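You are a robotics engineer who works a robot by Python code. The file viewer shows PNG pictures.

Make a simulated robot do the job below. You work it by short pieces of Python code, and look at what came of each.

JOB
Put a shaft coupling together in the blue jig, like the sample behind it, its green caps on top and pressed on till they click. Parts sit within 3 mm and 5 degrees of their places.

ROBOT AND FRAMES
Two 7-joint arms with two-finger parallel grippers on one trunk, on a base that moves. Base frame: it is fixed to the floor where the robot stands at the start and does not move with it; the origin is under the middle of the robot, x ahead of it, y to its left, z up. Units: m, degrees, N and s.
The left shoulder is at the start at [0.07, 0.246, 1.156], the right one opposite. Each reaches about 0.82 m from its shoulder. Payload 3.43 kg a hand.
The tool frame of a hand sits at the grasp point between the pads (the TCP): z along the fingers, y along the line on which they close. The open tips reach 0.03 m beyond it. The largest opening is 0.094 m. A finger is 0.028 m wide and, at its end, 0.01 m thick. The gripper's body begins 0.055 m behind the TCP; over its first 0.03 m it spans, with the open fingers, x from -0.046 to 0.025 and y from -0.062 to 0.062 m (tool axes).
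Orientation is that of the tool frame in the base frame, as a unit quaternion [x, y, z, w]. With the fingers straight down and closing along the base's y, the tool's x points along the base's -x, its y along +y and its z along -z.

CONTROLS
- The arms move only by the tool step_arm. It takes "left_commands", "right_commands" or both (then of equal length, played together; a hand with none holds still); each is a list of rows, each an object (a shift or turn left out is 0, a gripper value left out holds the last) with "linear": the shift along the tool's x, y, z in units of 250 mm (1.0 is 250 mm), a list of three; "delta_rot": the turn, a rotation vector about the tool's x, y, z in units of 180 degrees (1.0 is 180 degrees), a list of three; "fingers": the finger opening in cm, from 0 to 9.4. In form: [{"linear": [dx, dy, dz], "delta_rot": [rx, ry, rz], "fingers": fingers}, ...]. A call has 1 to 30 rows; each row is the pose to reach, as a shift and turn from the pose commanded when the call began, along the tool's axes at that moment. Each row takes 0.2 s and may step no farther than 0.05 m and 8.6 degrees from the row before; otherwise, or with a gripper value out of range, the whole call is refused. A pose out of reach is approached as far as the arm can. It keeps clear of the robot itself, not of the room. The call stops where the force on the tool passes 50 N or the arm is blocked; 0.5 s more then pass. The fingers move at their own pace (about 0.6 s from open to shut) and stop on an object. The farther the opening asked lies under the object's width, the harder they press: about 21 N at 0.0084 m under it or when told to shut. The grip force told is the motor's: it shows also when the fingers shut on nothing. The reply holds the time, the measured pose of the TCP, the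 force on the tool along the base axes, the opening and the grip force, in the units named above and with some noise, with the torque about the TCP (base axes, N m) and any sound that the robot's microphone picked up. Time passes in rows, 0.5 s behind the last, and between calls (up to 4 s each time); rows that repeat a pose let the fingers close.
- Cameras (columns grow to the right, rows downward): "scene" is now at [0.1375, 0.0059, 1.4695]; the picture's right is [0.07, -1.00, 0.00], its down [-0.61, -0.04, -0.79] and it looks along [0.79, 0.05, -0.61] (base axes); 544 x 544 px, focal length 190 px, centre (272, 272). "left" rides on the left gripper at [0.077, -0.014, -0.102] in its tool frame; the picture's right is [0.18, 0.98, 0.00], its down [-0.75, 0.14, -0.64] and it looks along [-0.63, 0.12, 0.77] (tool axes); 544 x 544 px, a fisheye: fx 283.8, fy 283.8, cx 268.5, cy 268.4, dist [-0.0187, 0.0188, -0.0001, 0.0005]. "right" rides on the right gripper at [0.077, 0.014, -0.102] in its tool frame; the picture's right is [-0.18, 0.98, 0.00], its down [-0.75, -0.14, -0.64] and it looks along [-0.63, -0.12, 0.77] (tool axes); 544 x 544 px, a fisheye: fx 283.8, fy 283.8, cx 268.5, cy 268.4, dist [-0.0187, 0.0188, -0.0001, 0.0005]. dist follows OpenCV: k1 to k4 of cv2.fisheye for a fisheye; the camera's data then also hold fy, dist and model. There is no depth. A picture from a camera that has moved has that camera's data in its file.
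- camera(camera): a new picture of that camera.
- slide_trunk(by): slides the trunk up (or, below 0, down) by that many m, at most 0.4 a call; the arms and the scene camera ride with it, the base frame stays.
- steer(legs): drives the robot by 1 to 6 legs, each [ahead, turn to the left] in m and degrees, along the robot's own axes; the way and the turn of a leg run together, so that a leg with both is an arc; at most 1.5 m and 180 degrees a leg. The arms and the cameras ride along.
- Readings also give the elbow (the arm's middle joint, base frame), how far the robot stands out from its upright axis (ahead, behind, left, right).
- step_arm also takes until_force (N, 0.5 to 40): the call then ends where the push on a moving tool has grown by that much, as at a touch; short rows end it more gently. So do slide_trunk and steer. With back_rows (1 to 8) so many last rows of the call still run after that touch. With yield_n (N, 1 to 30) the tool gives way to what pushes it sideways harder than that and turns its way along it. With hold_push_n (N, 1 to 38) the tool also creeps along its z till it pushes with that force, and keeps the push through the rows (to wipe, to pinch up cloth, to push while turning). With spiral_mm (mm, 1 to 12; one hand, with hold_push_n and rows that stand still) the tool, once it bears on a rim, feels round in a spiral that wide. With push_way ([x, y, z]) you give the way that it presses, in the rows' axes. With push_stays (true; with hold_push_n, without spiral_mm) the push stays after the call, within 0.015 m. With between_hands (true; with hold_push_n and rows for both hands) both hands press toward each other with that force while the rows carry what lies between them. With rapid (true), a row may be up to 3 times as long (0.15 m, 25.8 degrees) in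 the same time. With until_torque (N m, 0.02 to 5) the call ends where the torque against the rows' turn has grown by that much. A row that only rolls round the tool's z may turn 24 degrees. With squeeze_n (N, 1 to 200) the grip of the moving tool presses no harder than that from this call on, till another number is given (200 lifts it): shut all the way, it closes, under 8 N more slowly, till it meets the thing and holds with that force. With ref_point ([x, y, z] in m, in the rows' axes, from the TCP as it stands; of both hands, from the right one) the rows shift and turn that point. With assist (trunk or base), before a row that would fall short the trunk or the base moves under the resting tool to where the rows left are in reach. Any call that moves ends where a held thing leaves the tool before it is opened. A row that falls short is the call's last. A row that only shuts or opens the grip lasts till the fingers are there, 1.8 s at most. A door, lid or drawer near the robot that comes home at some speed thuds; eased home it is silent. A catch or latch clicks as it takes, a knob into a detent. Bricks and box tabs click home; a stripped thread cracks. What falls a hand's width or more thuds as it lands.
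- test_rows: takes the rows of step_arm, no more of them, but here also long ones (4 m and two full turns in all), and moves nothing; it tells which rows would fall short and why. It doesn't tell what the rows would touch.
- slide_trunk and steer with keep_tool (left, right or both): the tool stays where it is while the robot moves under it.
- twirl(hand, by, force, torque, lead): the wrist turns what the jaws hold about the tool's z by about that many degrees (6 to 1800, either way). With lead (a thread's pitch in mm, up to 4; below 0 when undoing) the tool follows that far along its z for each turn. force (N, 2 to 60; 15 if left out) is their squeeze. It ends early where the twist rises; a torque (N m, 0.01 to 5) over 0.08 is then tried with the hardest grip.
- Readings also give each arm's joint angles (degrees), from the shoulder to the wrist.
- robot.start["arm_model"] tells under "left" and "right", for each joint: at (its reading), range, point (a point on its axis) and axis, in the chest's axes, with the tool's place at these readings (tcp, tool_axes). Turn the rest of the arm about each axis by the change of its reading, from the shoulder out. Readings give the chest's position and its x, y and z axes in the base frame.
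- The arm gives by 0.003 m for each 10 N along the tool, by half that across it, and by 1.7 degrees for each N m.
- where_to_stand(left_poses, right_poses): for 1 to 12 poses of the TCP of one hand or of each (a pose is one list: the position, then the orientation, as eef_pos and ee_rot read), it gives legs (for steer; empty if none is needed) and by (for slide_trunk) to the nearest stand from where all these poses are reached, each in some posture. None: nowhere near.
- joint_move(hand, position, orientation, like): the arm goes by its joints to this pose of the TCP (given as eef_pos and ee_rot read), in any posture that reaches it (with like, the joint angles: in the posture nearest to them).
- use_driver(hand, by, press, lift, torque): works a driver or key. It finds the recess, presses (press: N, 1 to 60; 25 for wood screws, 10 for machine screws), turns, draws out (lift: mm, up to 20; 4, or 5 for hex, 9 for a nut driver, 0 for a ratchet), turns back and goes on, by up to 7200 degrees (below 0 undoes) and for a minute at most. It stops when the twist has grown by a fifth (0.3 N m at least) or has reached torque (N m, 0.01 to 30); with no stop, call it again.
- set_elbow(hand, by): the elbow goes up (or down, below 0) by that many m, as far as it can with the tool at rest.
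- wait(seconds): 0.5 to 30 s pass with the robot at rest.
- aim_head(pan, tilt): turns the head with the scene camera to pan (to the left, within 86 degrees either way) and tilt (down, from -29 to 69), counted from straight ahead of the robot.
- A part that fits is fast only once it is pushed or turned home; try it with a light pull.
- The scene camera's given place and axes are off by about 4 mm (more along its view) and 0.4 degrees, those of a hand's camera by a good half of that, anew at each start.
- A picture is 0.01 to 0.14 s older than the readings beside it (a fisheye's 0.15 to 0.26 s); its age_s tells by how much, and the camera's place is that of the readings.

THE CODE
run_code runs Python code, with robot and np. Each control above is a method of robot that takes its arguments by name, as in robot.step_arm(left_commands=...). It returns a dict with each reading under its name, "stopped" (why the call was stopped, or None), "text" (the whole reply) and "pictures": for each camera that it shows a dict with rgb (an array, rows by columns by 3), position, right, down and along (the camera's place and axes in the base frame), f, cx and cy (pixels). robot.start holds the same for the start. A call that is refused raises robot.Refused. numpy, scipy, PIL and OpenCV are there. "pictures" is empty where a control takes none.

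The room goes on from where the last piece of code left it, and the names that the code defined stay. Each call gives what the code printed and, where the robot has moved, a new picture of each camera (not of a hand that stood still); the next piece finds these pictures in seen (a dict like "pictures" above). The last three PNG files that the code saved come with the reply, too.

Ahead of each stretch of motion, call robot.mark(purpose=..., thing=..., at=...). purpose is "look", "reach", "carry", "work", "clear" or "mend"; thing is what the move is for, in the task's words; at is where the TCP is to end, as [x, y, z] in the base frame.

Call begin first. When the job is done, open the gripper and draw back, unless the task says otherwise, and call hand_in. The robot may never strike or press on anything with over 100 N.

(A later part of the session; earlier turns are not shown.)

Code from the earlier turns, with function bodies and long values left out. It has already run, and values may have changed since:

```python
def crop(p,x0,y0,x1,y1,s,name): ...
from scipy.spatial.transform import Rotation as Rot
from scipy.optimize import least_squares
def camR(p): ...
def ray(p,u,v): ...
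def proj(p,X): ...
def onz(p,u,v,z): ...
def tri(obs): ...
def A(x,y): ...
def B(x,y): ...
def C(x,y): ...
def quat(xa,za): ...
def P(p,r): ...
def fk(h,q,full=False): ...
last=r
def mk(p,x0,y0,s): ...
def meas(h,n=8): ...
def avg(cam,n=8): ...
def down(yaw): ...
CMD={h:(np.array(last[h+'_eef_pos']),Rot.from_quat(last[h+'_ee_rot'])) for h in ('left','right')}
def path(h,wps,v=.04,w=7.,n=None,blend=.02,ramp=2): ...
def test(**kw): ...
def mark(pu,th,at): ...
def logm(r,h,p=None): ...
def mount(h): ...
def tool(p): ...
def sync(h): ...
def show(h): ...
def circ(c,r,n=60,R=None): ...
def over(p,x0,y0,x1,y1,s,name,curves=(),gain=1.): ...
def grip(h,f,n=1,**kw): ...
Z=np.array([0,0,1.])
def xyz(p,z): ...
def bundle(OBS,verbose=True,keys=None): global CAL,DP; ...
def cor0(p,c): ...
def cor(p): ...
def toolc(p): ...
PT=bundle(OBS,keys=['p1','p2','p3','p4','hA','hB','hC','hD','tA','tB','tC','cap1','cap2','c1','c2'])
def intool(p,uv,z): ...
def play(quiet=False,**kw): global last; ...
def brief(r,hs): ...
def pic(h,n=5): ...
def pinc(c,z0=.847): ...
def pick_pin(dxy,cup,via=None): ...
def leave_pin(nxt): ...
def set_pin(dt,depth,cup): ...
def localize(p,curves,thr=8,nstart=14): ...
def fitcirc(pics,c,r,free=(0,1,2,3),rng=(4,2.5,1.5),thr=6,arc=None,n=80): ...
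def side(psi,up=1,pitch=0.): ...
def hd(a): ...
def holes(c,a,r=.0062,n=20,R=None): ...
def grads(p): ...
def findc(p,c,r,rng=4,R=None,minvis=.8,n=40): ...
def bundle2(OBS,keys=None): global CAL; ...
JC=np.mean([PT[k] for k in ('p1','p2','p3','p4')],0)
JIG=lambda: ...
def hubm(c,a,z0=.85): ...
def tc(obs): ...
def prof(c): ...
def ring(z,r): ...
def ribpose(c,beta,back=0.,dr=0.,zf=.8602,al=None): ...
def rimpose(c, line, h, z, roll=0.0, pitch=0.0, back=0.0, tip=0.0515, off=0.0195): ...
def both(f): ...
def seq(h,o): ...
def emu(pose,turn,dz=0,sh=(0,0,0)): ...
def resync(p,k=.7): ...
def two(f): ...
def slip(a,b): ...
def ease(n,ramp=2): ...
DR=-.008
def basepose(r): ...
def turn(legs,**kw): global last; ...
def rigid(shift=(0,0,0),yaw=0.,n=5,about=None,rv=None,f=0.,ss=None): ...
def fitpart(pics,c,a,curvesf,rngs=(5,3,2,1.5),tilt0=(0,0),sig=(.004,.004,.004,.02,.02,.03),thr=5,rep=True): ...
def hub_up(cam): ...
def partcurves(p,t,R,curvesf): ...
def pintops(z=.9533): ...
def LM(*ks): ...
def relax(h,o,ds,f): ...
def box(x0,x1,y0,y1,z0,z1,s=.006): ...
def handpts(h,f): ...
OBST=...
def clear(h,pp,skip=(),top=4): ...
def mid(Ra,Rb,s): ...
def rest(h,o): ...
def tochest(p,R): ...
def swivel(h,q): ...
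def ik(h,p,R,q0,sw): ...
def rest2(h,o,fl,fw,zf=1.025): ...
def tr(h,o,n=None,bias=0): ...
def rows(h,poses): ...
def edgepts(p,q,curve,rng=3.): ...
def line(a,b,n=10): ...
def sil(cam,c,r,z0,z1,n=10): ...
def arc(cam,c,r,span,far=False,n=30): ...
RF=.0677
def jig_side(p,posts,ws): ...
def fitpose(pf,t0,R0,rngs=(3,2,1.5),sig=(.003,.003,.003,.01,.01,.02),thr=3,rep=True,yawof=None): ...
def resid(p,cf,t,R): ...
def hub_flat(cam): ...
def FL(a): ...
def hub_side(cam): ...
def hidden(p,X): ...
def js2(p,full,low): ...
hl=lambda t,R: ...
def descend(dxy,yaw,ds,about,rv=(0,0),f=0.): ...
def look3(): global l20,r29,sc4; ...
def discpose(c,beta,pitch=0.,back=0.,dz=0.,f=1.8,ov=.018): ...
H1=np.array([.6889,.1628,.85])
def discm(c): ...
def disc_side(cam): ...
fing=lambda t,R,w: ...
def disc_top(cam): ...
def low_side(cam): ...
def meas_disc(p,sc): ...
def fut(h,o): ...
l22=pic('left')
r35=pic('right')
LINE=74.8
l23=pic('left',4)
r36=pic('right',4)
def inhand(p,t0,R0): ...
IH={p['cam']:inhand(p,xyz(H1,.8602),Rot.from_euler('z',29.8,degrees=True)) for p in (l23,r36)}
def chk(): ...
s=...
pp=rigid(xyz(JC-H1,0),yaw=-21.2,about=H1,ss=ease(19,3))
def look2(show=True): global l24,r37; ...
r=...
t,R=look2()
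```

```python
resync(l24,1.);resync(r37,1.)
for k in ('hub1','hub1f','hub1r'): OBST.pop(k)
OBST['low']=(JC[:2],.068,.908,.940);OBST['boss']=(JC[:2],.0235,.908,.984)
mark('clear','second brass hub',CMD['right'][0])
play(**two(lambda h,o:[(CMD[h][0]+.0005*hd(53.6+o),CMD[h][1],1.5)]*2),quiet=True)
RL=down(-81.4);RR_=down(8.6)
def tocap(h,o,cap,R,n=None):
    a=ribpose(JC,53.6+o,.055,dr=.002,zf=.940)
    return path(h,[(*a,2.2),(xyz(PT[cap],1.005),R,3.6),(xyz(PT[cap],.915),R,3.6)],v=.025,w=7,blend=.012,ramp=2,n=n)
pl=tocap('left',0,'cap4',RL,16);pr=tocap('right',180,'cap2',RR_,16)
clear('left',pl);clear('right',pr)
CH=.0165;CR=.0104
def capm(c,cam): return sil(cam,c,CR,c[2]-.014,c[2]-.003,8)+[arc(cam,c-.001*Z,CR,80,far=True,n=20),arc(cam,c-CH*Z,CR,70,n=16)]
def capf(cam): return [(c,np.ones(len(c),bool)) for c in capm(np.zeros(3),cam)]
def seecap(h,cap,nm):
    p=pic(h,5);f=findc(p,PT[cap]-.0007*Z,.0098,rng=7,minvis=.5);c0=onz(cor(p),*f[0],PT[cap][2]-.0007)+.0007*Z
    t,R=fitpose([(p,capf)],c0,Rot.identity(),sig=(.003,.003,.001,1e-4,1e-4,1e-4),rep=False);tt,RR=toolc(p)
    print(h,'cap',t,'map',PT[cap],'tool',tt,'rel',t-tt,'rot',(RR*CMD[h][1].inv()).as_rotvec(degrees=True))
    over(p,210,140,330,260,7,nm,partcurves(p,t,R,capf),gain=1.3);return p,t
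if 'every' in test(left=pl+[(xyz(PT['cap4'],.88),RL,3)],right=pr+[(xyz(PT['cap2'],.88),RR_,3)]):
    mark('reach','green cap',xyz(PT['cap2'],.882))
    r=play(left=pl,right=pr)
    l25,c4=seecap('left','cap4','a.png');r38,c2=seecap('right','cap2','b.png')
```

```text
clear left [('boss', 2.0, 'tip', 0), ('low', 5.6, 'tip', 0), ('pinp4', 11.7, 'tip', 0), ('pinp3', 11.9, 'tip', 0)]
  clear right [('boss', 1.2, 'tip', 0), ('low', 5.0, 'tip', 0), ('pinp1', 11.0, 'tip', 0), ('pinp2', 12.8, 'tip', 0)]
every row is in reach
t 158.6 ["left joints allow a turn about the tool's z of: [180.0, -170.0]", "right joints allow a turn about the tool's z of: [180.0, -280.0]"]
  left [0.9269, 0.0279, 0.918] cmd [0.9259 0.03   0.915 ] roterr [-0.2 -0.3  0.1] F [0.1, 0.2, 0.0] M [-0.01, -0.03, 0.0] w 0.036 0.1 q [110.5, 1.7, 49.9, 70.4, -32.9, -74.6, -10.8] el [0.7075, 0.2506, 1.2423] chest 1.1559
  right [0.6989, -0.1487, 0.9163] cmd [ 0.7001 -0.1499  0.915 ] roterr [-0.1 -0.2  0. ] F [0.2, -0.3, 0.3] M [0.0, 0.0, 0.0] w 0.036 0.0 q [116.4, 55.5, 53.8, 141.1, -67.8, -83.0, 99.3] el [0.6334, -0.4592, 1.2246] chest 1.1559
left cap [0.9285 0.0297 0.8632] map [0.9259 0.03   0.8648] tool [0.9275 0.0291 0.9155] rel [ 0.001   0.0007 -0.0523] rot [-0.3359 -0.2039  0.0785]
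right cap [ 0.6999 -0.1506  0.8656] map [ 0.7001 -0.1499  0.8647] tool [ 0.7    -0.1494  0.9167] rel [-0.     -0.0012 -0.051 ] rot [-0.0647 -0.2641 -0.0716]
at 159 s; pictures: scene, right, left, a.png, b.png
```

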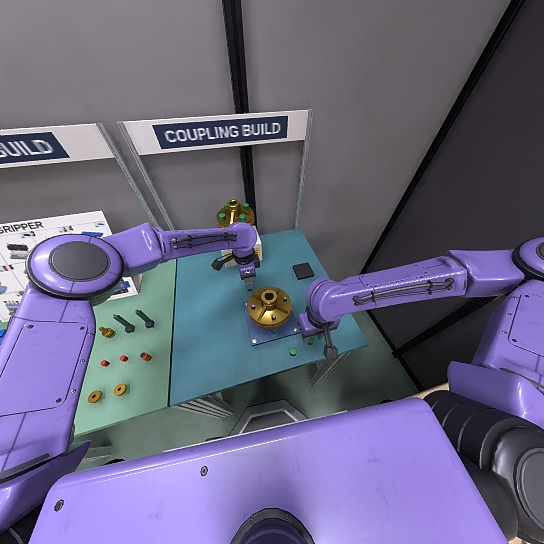

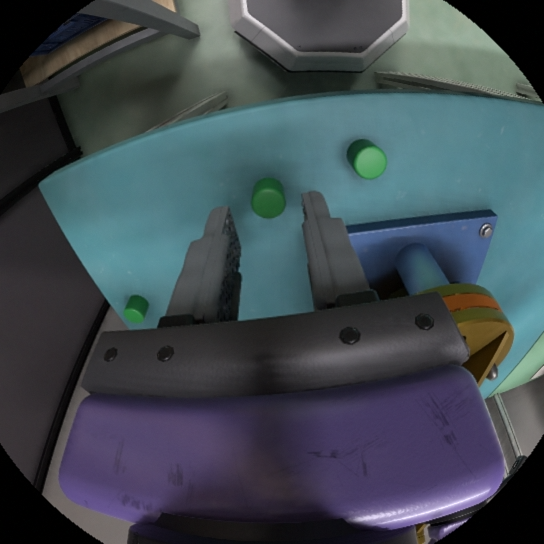

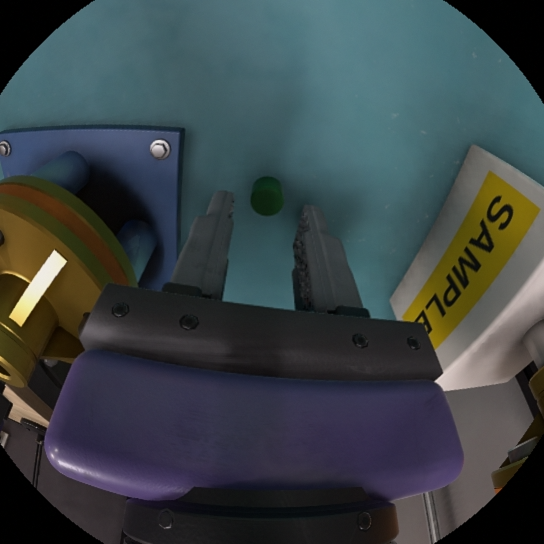

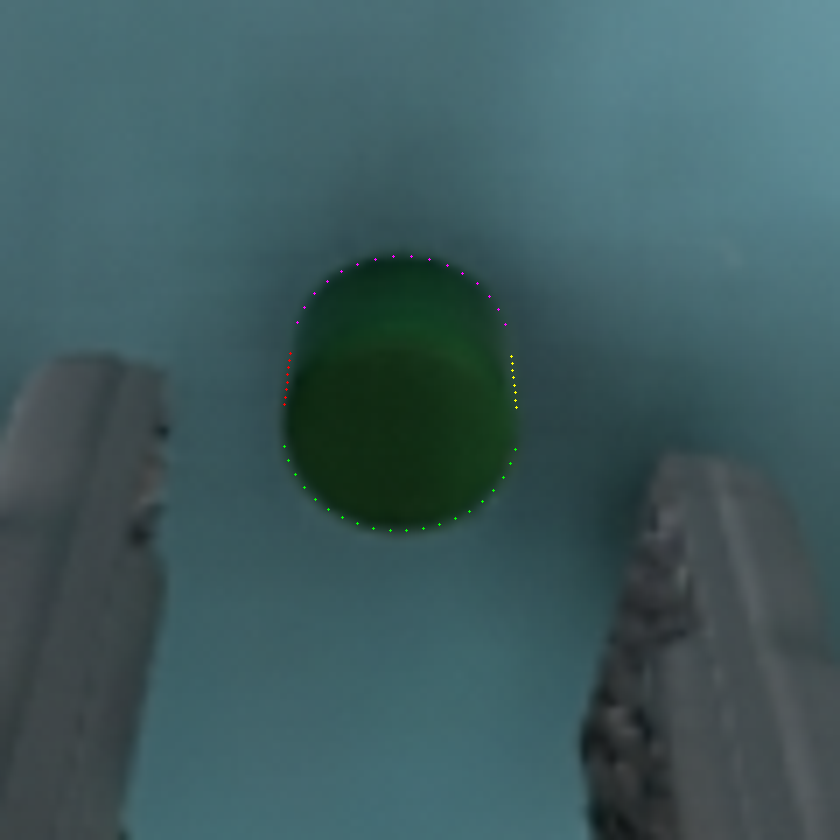

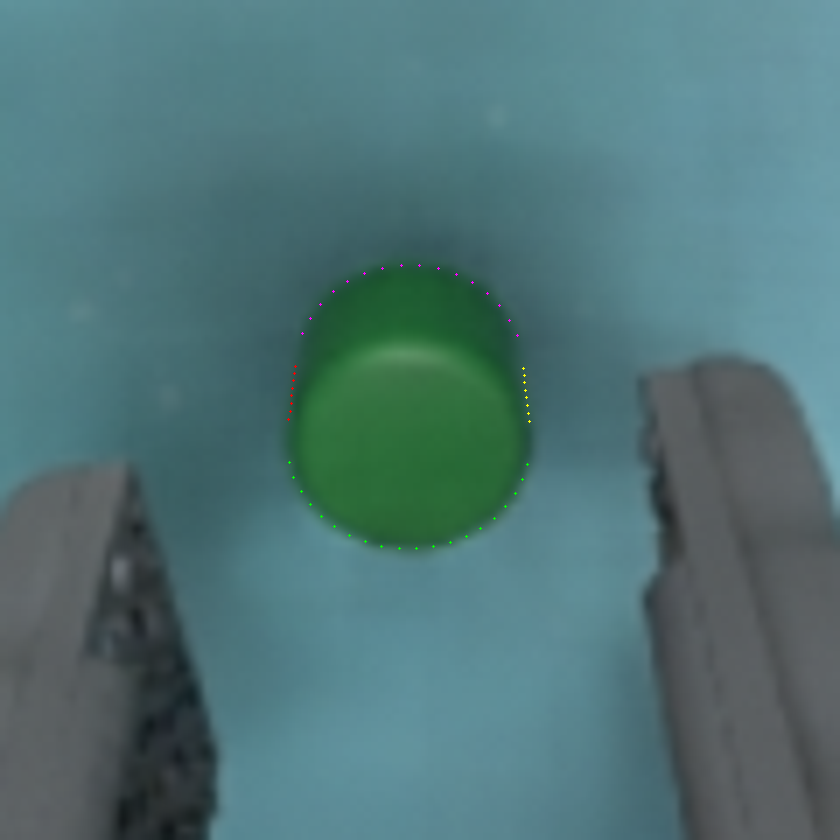

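```python
def capgrab(p,c,cap,R):
    h=p['cam'];tt,RR=toolc(p);CMD[h]=(PT[cap]+(tt-c),mid(CMD[h][1],Rot.concatenate([RR,Rot.from_quat(last[h+'_ee_rot'])]).mean(),.6))
    tg=PT[cap]+.018*Z
    return path(h,[(tg,R,3.0)],v=.016,n=4)+[(tg,R,0.)]
r=play(left=capgrab(l25,c4,'cap4',RL),right=capgrab(r38,c2,'cap2',RR_))
assert not r['stopped'] and all(.018<r[h+'_gripper_width']<.023 for h in CMD)
ZH=.9935
pl=path('left',[(xyz(PT['cap4']+[0,.005,0],1.0),),(xyz(PT['p4']+[.0,.004,0],1.008),),(xyz(PT['p4'],ZH),)],v=.025,blend=.012,ramp=3)
pr=path('right',[(xyz(PT['cap2']+[.03,-.005,0],1.0),)],n=len(pl),ramp=4)
clear('left',[(p,R,2.1) for p,R,f in pl])
mark('carry','green cap',xyz(PT['p4'],.9745))
r=play(left=pl,right=pr)
HT=np.array([.7966,-.0336,.940])
def hub_top(cam):
    o=np.zeros(3);return [arc(cam,-.0098*Z,RF,50),circ(.0434*Z,.013,40)]
def seepin(h,pin):
    p=pic(h,6);cs=[circ(PT[k],.0066,28) for k in ('w1','w2','w3','w4') if (PT[k]-JC)[:2]@(p['position']-JC)[:2]>0]+[HT+c for c in hub_top(p['position']-HT)]
    tt,RR=localize(p,cs,thr=4)
    t,R=fitpose([(p,lambda cam:[(c,np.ones(len(c),bool)) for c in [arc(cam,-.001*Z,CR,40,far=True,n=20),arc(cam,-CH*Z,CR,40,n=20)]])],tt+RR.apply([0,0,.018]),Rot.identity(),sig=(.001,.001,.001,1e-4,1e-4,1e-4),rep=False)
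    print('tool',tt,'cap in tool',RR.inv().apply(t-tt),'pin in tool',RR.inv().apply(xyz(PT[pin],.953)-tt),'pin-cap',xyz(PT[pin],.953)-t)
    over(p,225,150,315,260,9,'a.png',[circ(t-.001*Z,CR),circ(t-CH*Z,CR),circ(xyz(PT[pin],.940),.0062,30),circ(xyz(PT[pin],.940),.0055,30),circ(xyz(PT[pin],.953),.0033,16)],gain=1.4)
    over(p,110,10,430,330,3.2,'b.png',cs+pintops(.953),gain=1.2);return p,t
l26,cc=seepin('left','p4')
```

```text
t 160.2 ["left joints allow a turn about the tool's z of: [180.0, -170.0]", "right joints allow a turn about the tool's z of: [80.0, -270.0]"]
  left [0.9278, 0.0305, 0.8825] cmd [0.9259 0.03   0.8828] roterr [ 0.2 -0.1 -0. ] F [-1.2, 1.0, 0.2] M [-0.01, -0.02, -0.01] w 0.0198 20.6 q [106.8, -0.2, 47.9, 68.0, -34.7, -71.7, -12.0] el [0.7126, 0.2432, 1.2229] chest 1.1559
  right [0.6998, -0.1529, 0.8825] cmd [ 0.7001 -0.1499  0.8827] roterr [-0.1 -0.2  0. ] F [1.1, -0.4, 0.3] M [0.01, 0.0, -0.01] w 0.0198 20.8 q [112.1, 54.4, 50.7, 139.7, -75.7, -79.0, 99.3] el [0.6429, -0.4547, 1.207] chest 1.1559
  clear left [('cap4', -0.7, 'tip', 0), ('table', 5.8, 'tip', 0), ('plate', 10.5, 'tip', 0), ('pinp4', 10.8, 'tip', 13)]
t 163.6 ["left joints allow a turn about the tool's z of: [240.0, -140.0]", "right joints allow a turn about the tool's z of: [130.0, -310.0]"]
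  left [0.7907, 0.0183, 0.9928] cmd [0.7894 0.0154 0.9935] roterr [ 0.3 -0.1 -0. ] F [0.0, -0.1, -0.2] M [0.04, -0.02, 0.0] w 0.0198 21.1 q [131.3, 9.7, 54.3, 104.5, -31.9, -70.9, 6.3] el [0.6557, 0.2864, 1.335] chest 1.1563
  right [0.7289, -0.1575, 1.0003] cmd [ 0.7301 -0.1549  1.    ] roterr [-0.1 -0.2  0. ] F [0.1, -1.2, -0.6] M [0.01, -0.02, -0.01] w 0.0198 21.0 q [127.9, 57.9, 59.1, 136.4, -47.3, -93.2, 93.7] el [0.6102, -0.4651, 1.2525] chest 1.1563
  loc n 73 rms 0.46 d [0.1 0.1 1.4 0.1 0.3 0.9]
tool [0.7907 0.0186 0.9937] cap in tool [ 0.0027 -0.0001  0.0125] pin in tool [-0.0031 -0.002   0.0407] pin-cap [-0.0009 -0.0058 -0.0282]
at 164 s; pictures: scene, right, left, a.png, b.png
```

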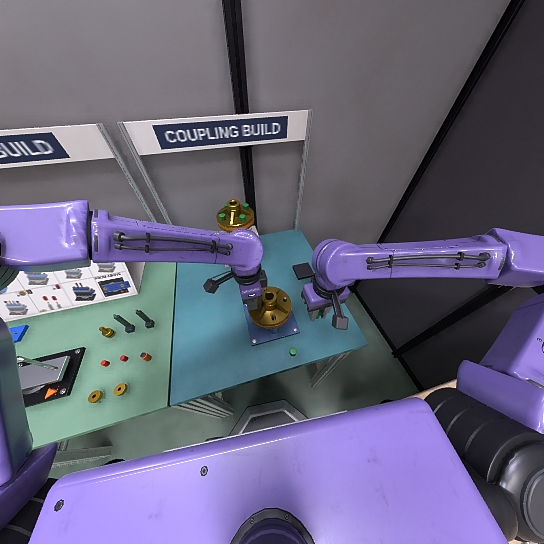

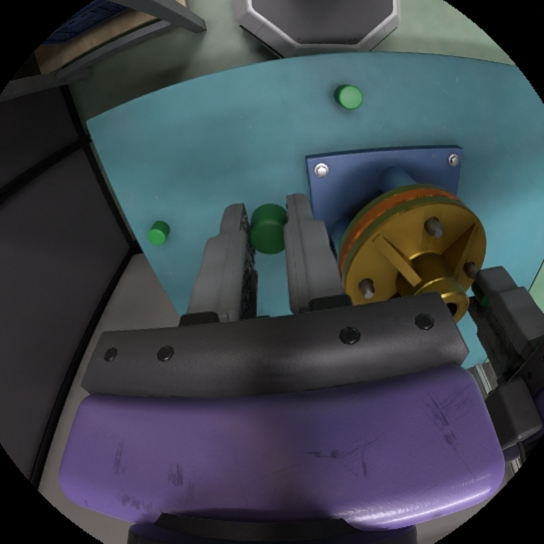

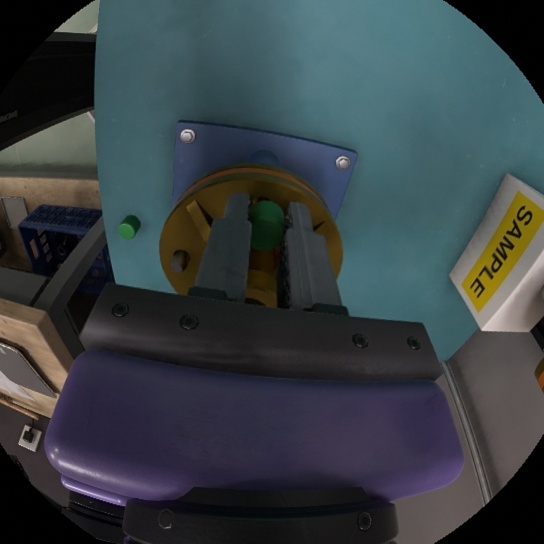

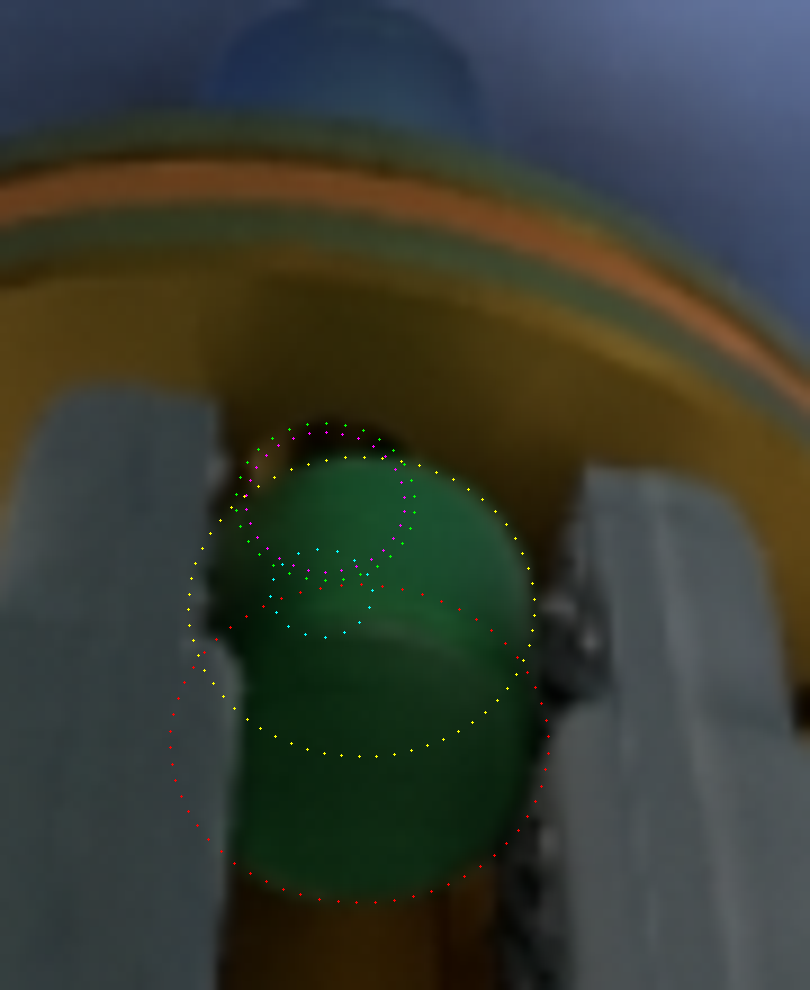

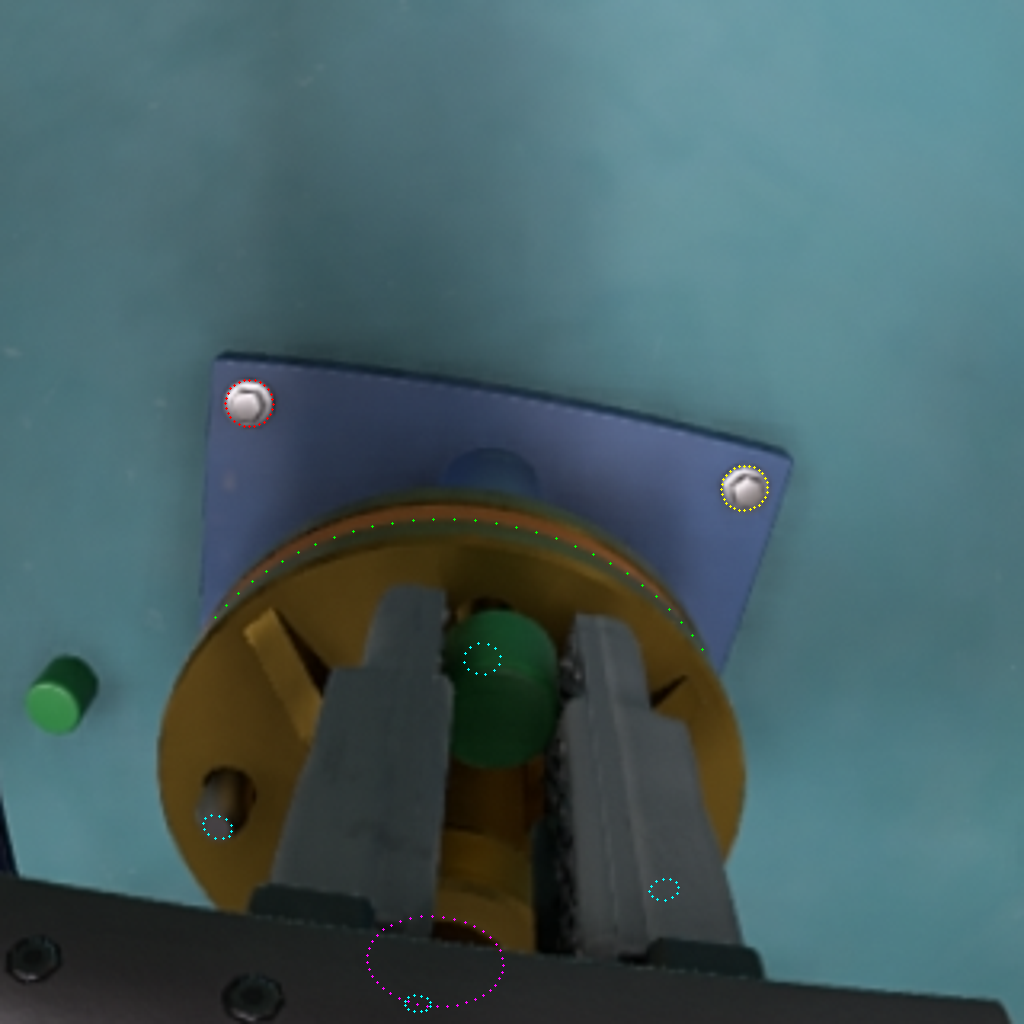

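```python
import inspect
l27=pic('left',6); r39=pic('right',6); sc8=pic('scene',6)
over(l27,0,0,544,544,1.8,'a.png')
over(r39,0,0,544,544,1.8,'b.png')
over(sc8,200,220,380,400,5,'c.png')
```

```text
at 164 s; pictures: a.png, b.png, c.png
```

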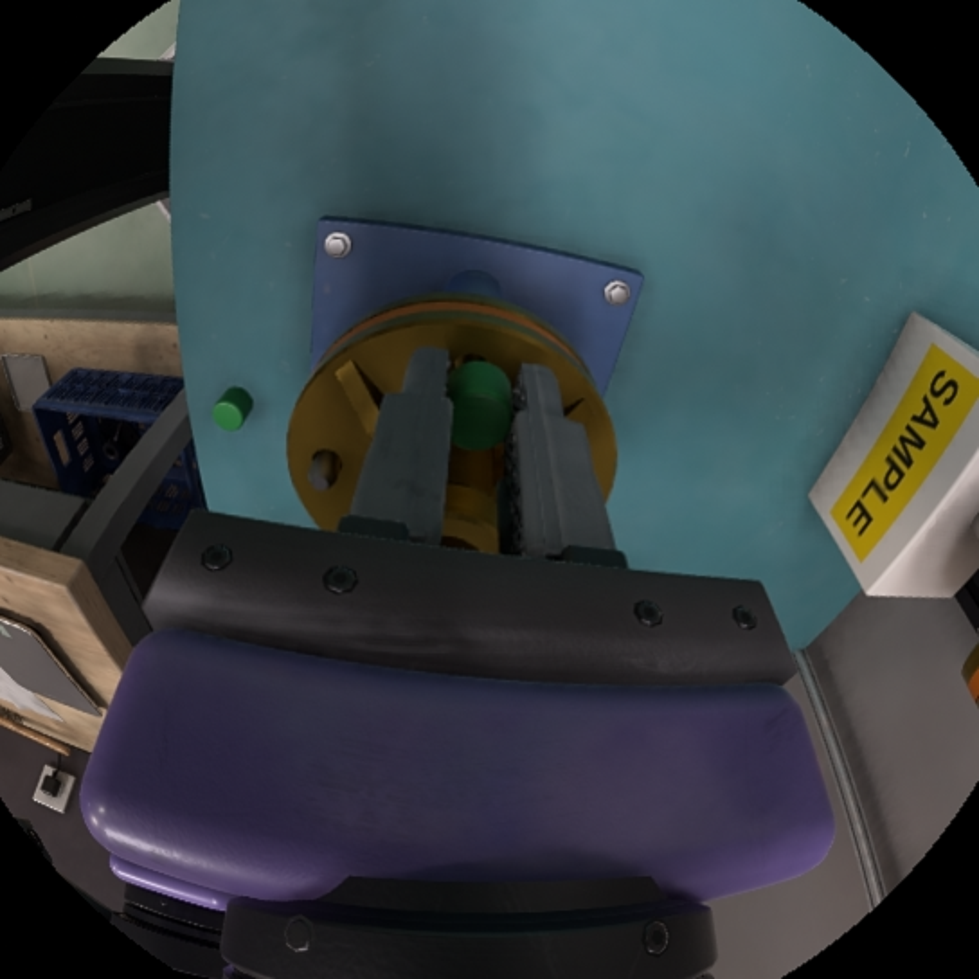

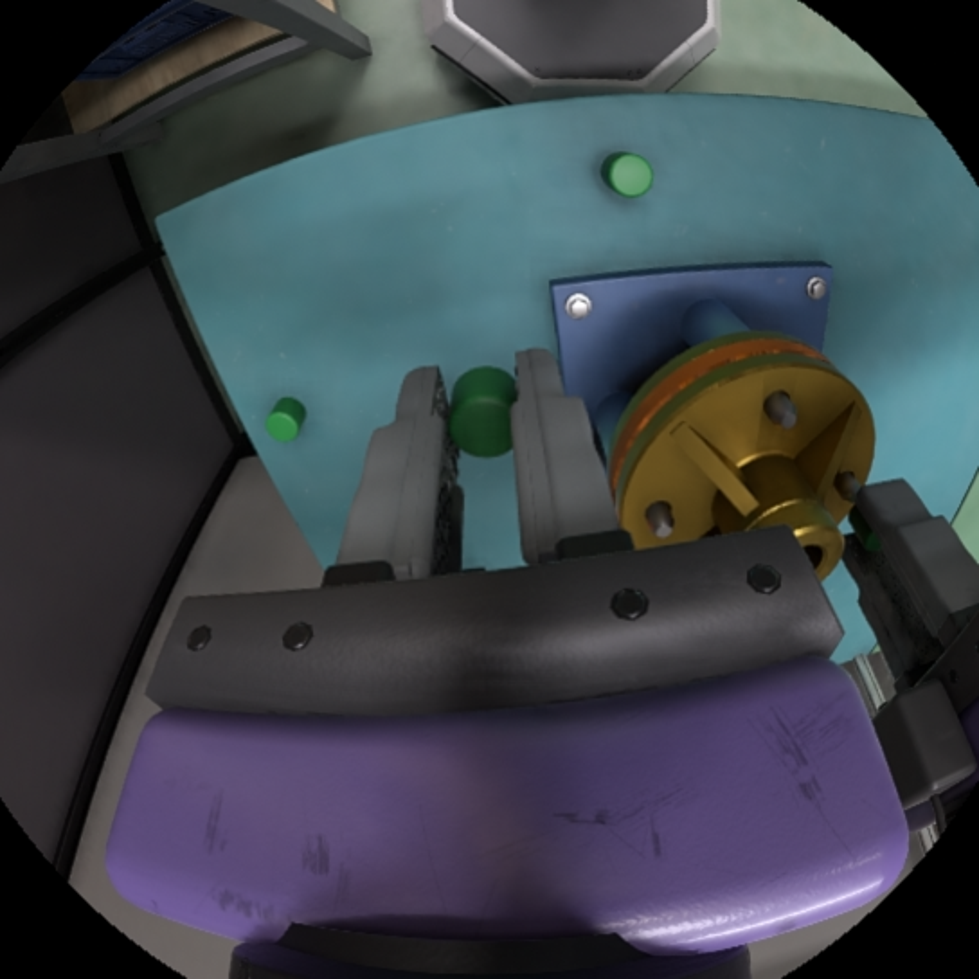

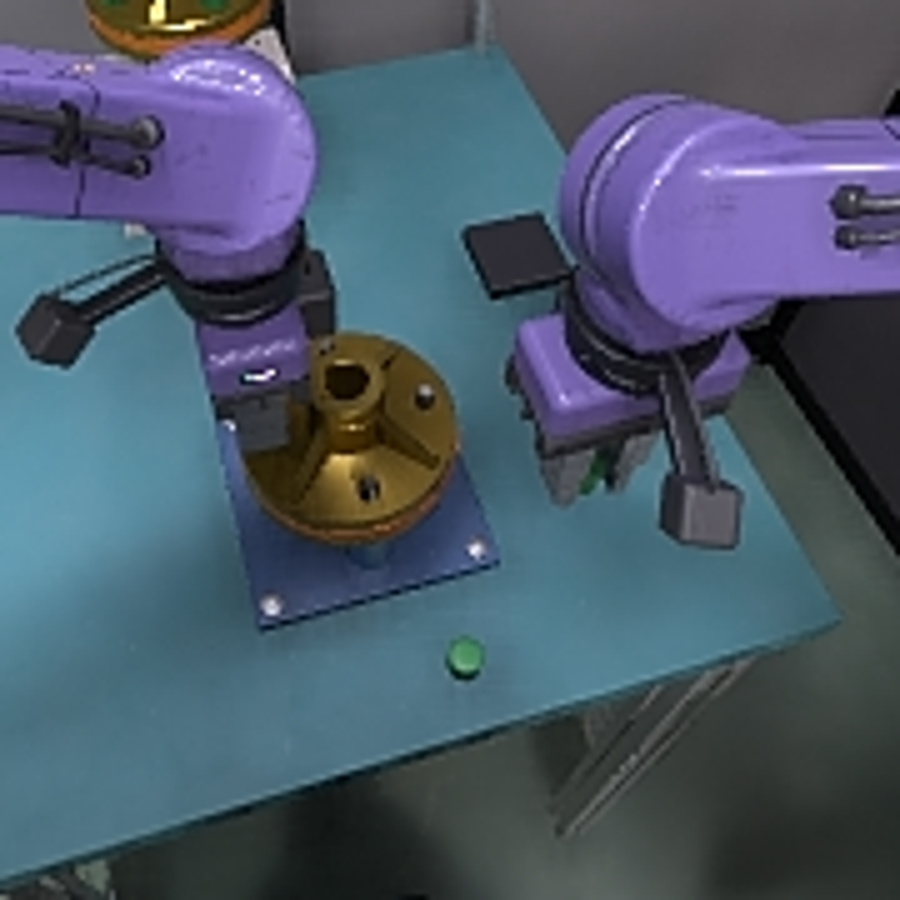

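```python
def capin(p,name,x=0.,y=0.,z=.017,r=.010,h=.016,box=(235,185,300,265)):
    tt,RR=toolc(p);c=tt+RR.apply([x,y,z])
    over(p,*box,12,name,[circ(c,r-.0005,60,RR),circ(c+RR.apply([0,0,h]),r,60,RR)],gain=2.)
l27,t=seepin('left','p4')
capin(l27,'a.png');capin(r39,'b.png')
over(r39,440,240,520,330,10,'c.png',gain=2.2)
```

```text
loc n 74 rms 0.49 d [0.1 0.1 1.3 0.  0.3 0.7]
tool [0.7907 0.0186 0.9937] cap in tool [ 0.0026 -0.0002  0.0125] pin in tool [-0.0031 -0.002   0.0407] pin-cap [-0.0008 -0.0059 -0.0282]
at 164 s; pictures: a.png, b.png, c.png
```

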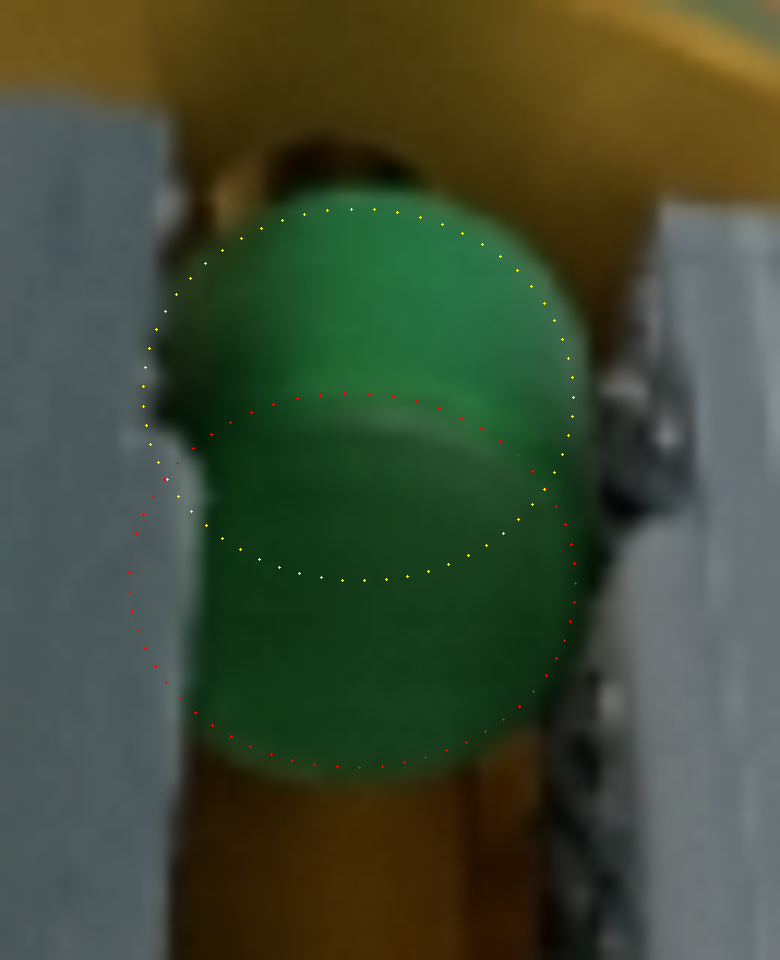

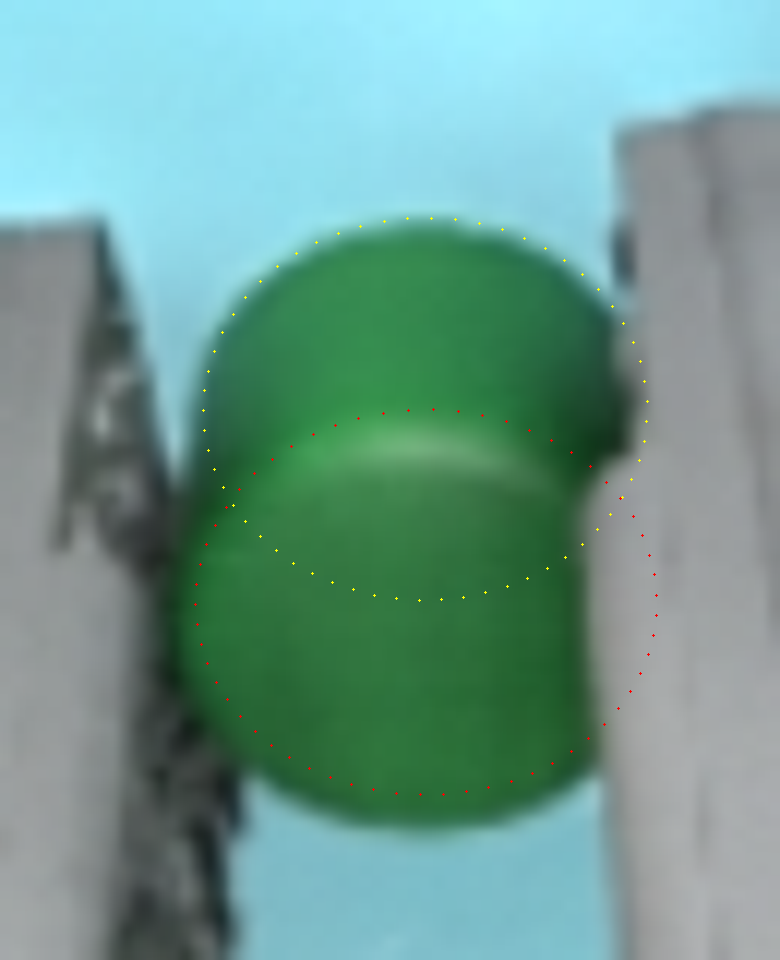

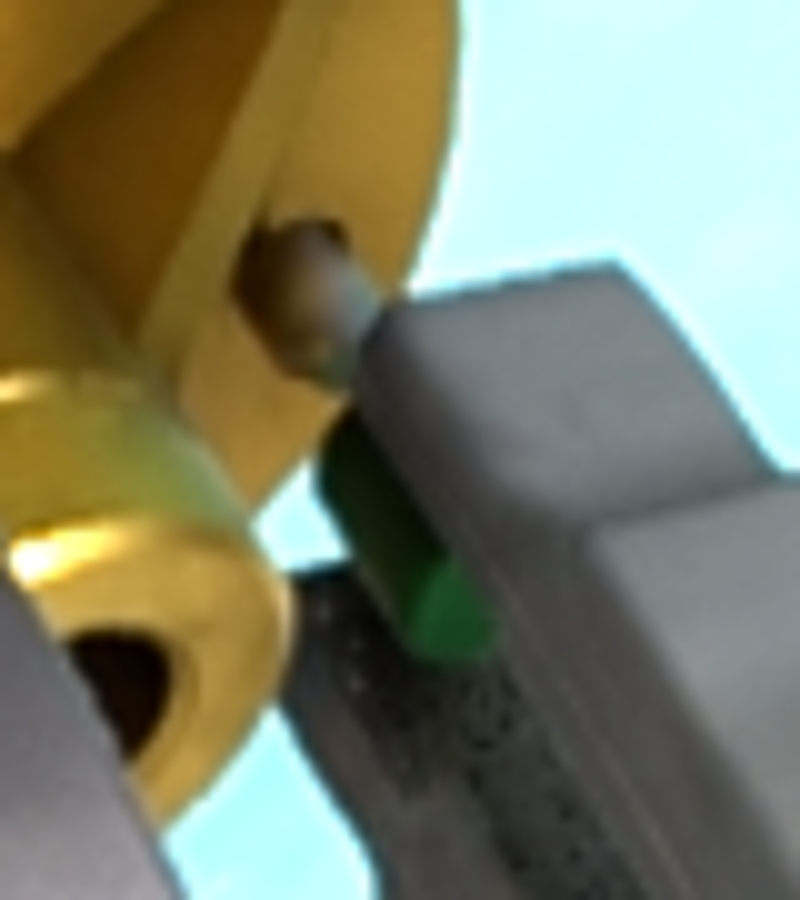

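```python
def capfit(p,zb=.0347,r0=.0108,h0=.018,sr=.001,sz=.0007,name=None,rep=True):
    tt,RR=toolc(p);q=cor(p);x=np.array([0,0,zb,r0,h0]);x0=x.copy();sg=np.array([.003,.003,sz,sr,sr*2])
    def cv(x):
        b=tt+RR.apply(x[:3]);r,h=x[3:]
        return sil(q['position'],b,r,b[2]+.002,b[2]+h-.002,10)+[arc(q['position'],b+(h-.0005)*Z,r-.0003,88,far=True,n=30),arc(q['position'],b,r,80,n=30)]
    a=np.array(p['rgb']).astype(float);g=(a[...,1]-np.maximum(a[...,0],a[...,2]))
    for rg in (3,2,1.5):
        D_=[]
        for c in cv(x):
            e,nn,gg=edgepts(p,q,c,rg);yy=RR.inv().apply(c-tt)[:,1]*(1 if p['cam']=='left' else -1)
            D_.append((e,nn,(gg>2)&(yy>-.0055)))
        f=lambda x:np.concatenate([(x-x0)/sg]+[np.sum((proj(q,c)-e)*nn,1)[ok]/.5 for c,(e,nn,ok) in zip(cv(x),D_)])
        s=least_squares(f,x,loss='soft_l1',f_scale=.8,x_scale=.001);x=s.x
    if rep: print(p['cam'],'cap bottom in tool',x[:3],'r,h',x[3:],'med',np.median(abs(s.fun)).round(2))
    if name: over(p,235,185,300,265,10,name,cv(x),gain=2.)
    return x
capfit(l27,name='a.png');capfit(r39,name='b.png')
capfit(l27,sr=1e-5,r0=.011);capfit(r39,sr=1e-5,r0=.011)
cs=[circ(PT[k],.0066,28) for k in ('w1','w2','w3','w4') if PT[k][0]<JC[0]]+[HT+c for c in hub_top(r39['position']-HT)]
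localize(r39,cs,thr=4)
tt,RR=toolc(l27);x=capfit(l27,rep=False);b=tt+RR.apply(x[:3])
over(r39,440,240,520,330,10,'c.png',[circ(b,x[3]),circ(b+x[4]*Z,x[3]-.0003),circ(xyz(PT['p4'],.940),.0062,30),circ(xyz(PT['p4'],.953),.0033,16)],gain=2.2)
```

```text
left cap bottom in tool [-0.0006  0.0002  0.0347] r,h [0.0108 0.0172] med 0.28
right cap bottom in tool [-0.0013 -0.0004  0.0347] r,h [0.0103 0.0183] med 0.27
left cap bottom in tool [-0.0022  0.0004  0.0378] r,h [0.011 0.018] med 0.35
right cap bottom in tool [-0.0042 -0.0007  0.0392] r,h [0.011 0.018] med 0.31
  loc n 69 rms 0.44 d [-0.4 -0.8  1.1 -0.3  0.3  3.2]
at 164 s; pictures: a.png, b.png, c.png
```

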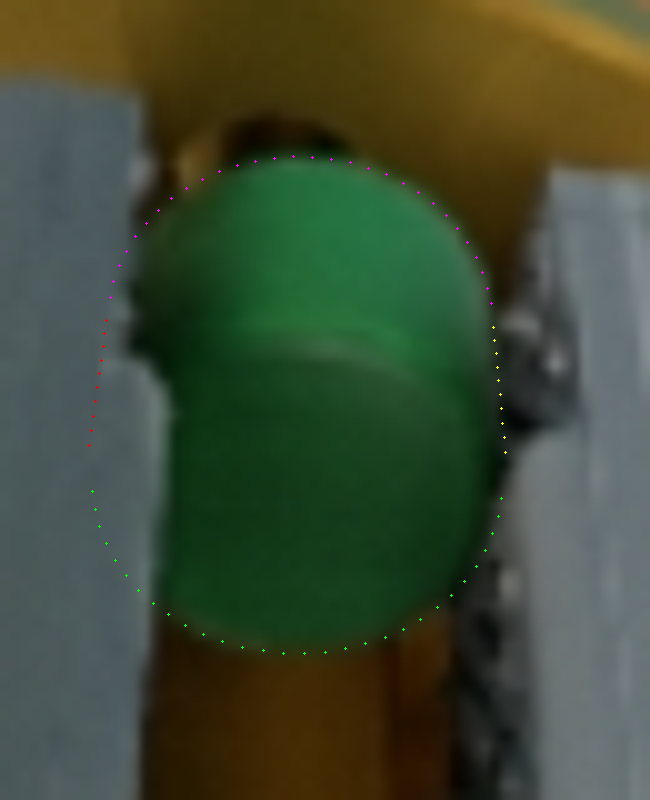

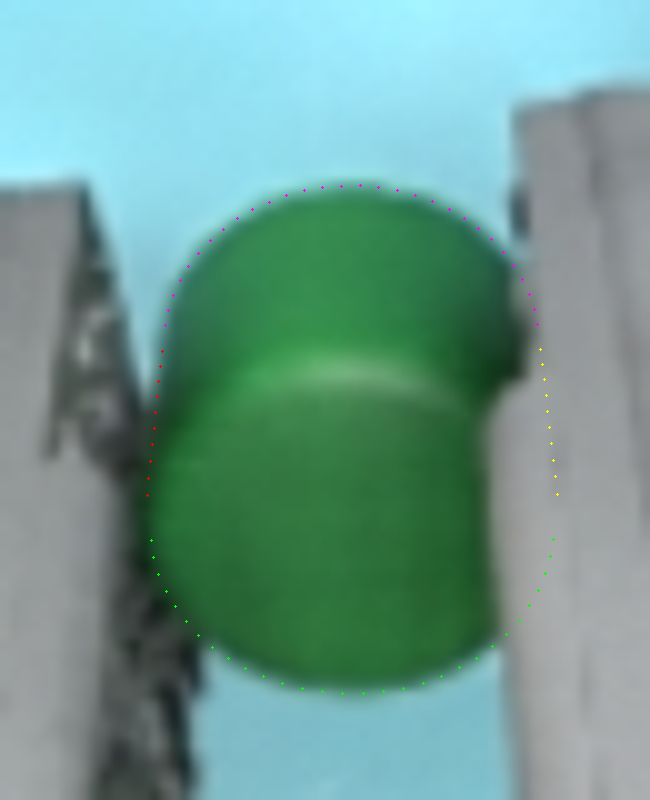

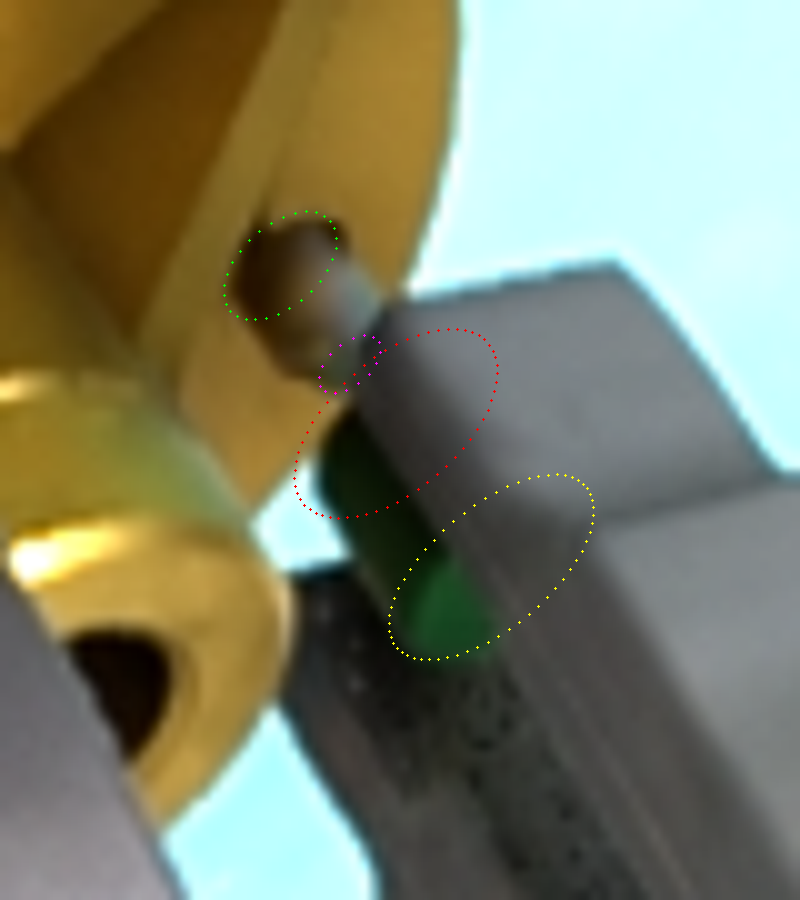

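```python
tt,RR=toolc(l27)
print('rot err',(RR*CMD['left'][1].inv()).as_rotvec(degrees=True))
resync(l27,.6)
offc=RL.apply([.0004,.0001,0])
tg=xyz(PT['p4'],0)-xyz(offc,0)
mark('carry','green cap',xyz(tg,.973))
ps=path('left',[(xyz(tg,.989),RL,None)],v=.003,n=2)+[(xyz(tg,z),RL,0.) for z in (.986,.983,.980,.977,.9745,.972)]
r=play(left=ps,until_force=5)
print(r['text'][:600])
l28=pic('left',6)
def lochub(p):
    cs=[circ(PT[k],.0066,28) for k in ('w1','w2','w3','w4') if (PT[k]-JC)[:2]@(p['position']-JC)[:2]>0]+[HT+c for c in hub_top(p['position']-HT)]
    tt,RR=localize(p,cs,thr=4);print('tool',tt);return tt,RR
tt,RR=lochub(l28);x=capfit(l28,zb=.033,name='a.png');print(tt+RR.apply(x[:3]))
r40=pic('right',6);over(r40,440,240,520,330,10,'c.png',gain=2.2)
```

```text
rot err [ 0.2944 -0.2073 -0.0502]
t 165.4 ["left joints allow a turn about the tool's z of: [240.0, -140.0]", "stopped in row 7 (left hand): the force on the tool changed by as much as was asked; the commanded pose now lies on the row's line, as far along as the tool got"]
  left [0.7895, 0.0149, 0.982] cmd [0.7893 0.015  0.9822] roterr [-0.1 -0.1 -0. ] F [-0.3, 2.9, -1.1] M [0.05, -0.03, 0.01] w 0.0198 20.5 q [130.4, 8.6, 53.8, 104.4, -33.0, -68.8, 6.3] el [0.6602, 0.2844, 1.3304] chest 1.1562
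time_s: 165.4
left_eef_pos: [0.7895, 0.0149, 0.982]
left_ee_rot: [0.652, 0.758, 0.0, 0.001]
left_wrist_force: [-0.3, 2.9, -1.1]
left_moment: [0.05, -0.03, 0.01]
left_gripper_width: 0.0198
left_gripper_force: 20.5
left_joint angles: [130.4, 8.6, 53.8, 104.4, -33.0, -68.8, 6.3]
left_elbow: [0.6602, 0.2844, 1.3304]
right_eef_pos: [0.7291, -0.157, 1.0003]
right_ee_rot: [-0.075, 0.997, -0.001, 0.002]
right_wrist_force: [-0.3, 0.0, -0.5]
right_moment: [0.02, 0.01, 0.01]
right_gripper_width: 0.0198
right_gripper_force: 21.2
right_joint angles: [127.9, 57.9, 59.1, 136.4, -47.3, -93.2, 93.7]
right_elbo
  loc n 79 rms 0.51 d [-0.5 -0.6  0.8  0.4 -0.4  2.1]
tool [0.7892 0.0146 0.9814]
left cap bottom in tool [0.0001 0.     0.033 ] r,h [0.0108 0.0167] med 0.35
[0.7893 0.0147 0.9484]
at 165 s; pictures: scene, left, a.png, c.png
```

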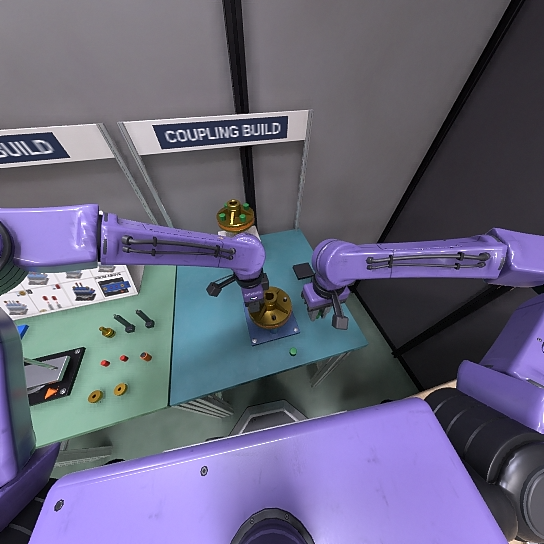

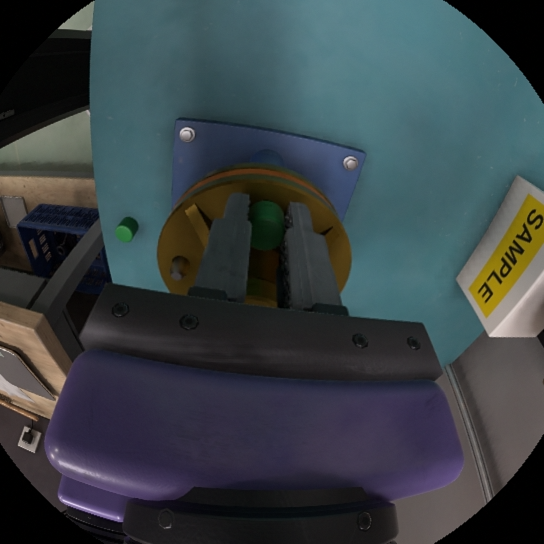

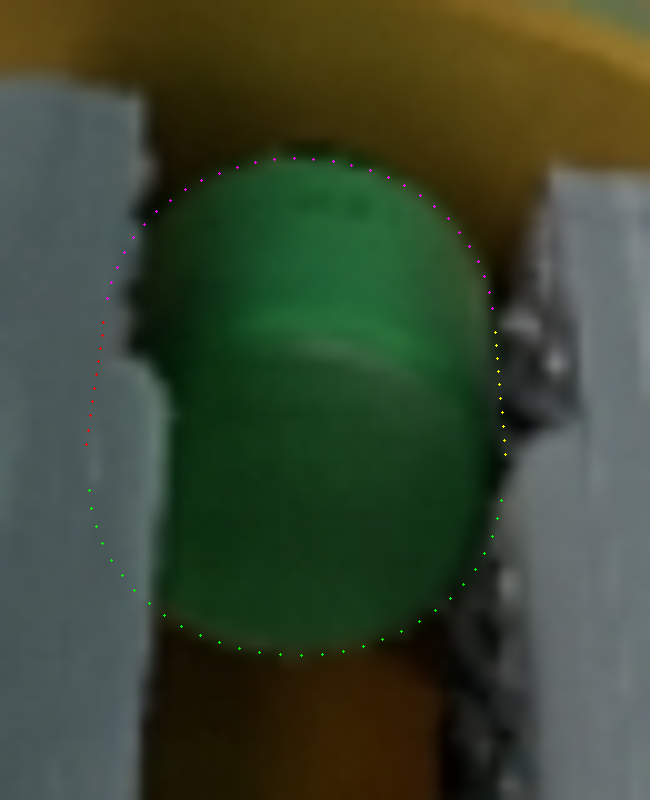

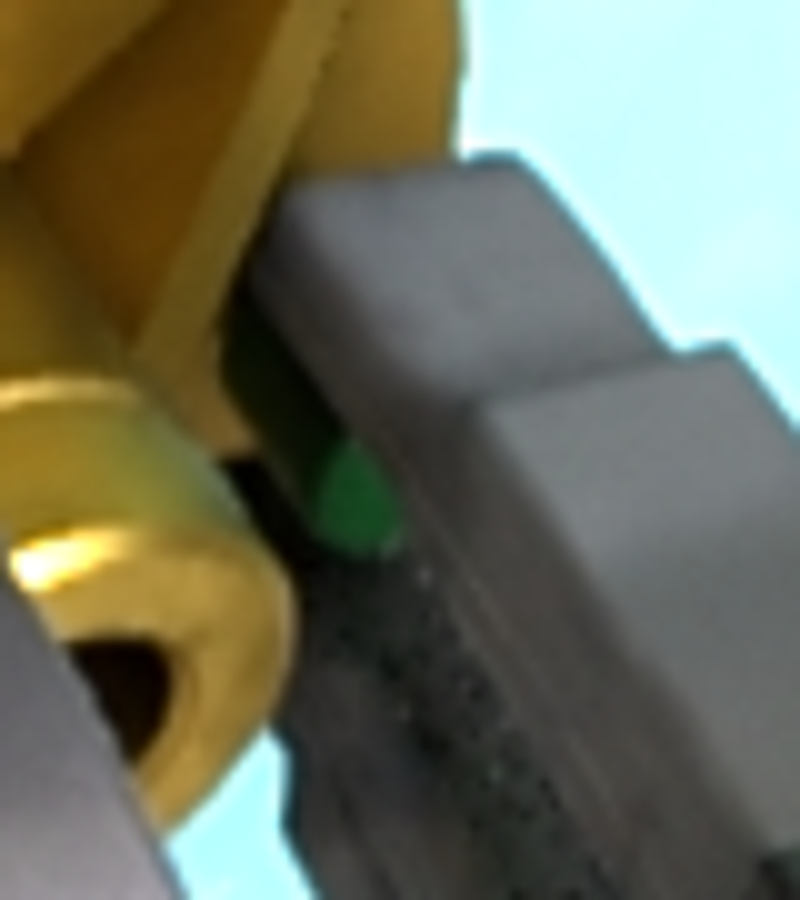

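```python
tg=CMD['left'][0]+[0,.0008,0]
mark('work','green cap',xyz(tg,.972))
ps=[(xyz(tg,z),RL,0.) for z in (.980,.977,.974,.971,.9685,.9665)]
r=play(left=ps,until_force=22)
l29=pic('left',6)
tt,RR=lochub(l29);x=capfit(l29,zb=.033,name='a.png');print(tt+RR.apply(x[:3]))
r41=pic('right',6);over(r41,440,230,520,320,10,'c.png',gain=2.2)
```

```text
t 167.1 ["left joints allow a turn about the tool's z of: [230.0, -130.0]", 'heard: snap']
  left [0.7904, 0.015, 0.9746] cmd [0.7893 0.0158 0.9665] roterr [-0.2 -0.4  0.2] F [1.4, 4.4, 18.5] M [0.05, -0.04, 0.05] w 0.0204 20.8 q [129.7, 8.0, 52.9, 104.6, -34.5, -66.9, 6.2] el [0.6618, 0.2788, 1.3276] chest 1.1569
  loc n 79 rms 0.47 d [-0.6 -0.2 -0.6  0.5 -0.2  2.2]
tool [0.7889 0.0145 0.9739]
left cap bottom in tool [0.0002 0.0003 0.033 ] r,h [0.0107 0.0168] med 0.31
[0.7895 0.0146 0.9409]
at 167 s; pictures: scene, left, a.png, c.png
```

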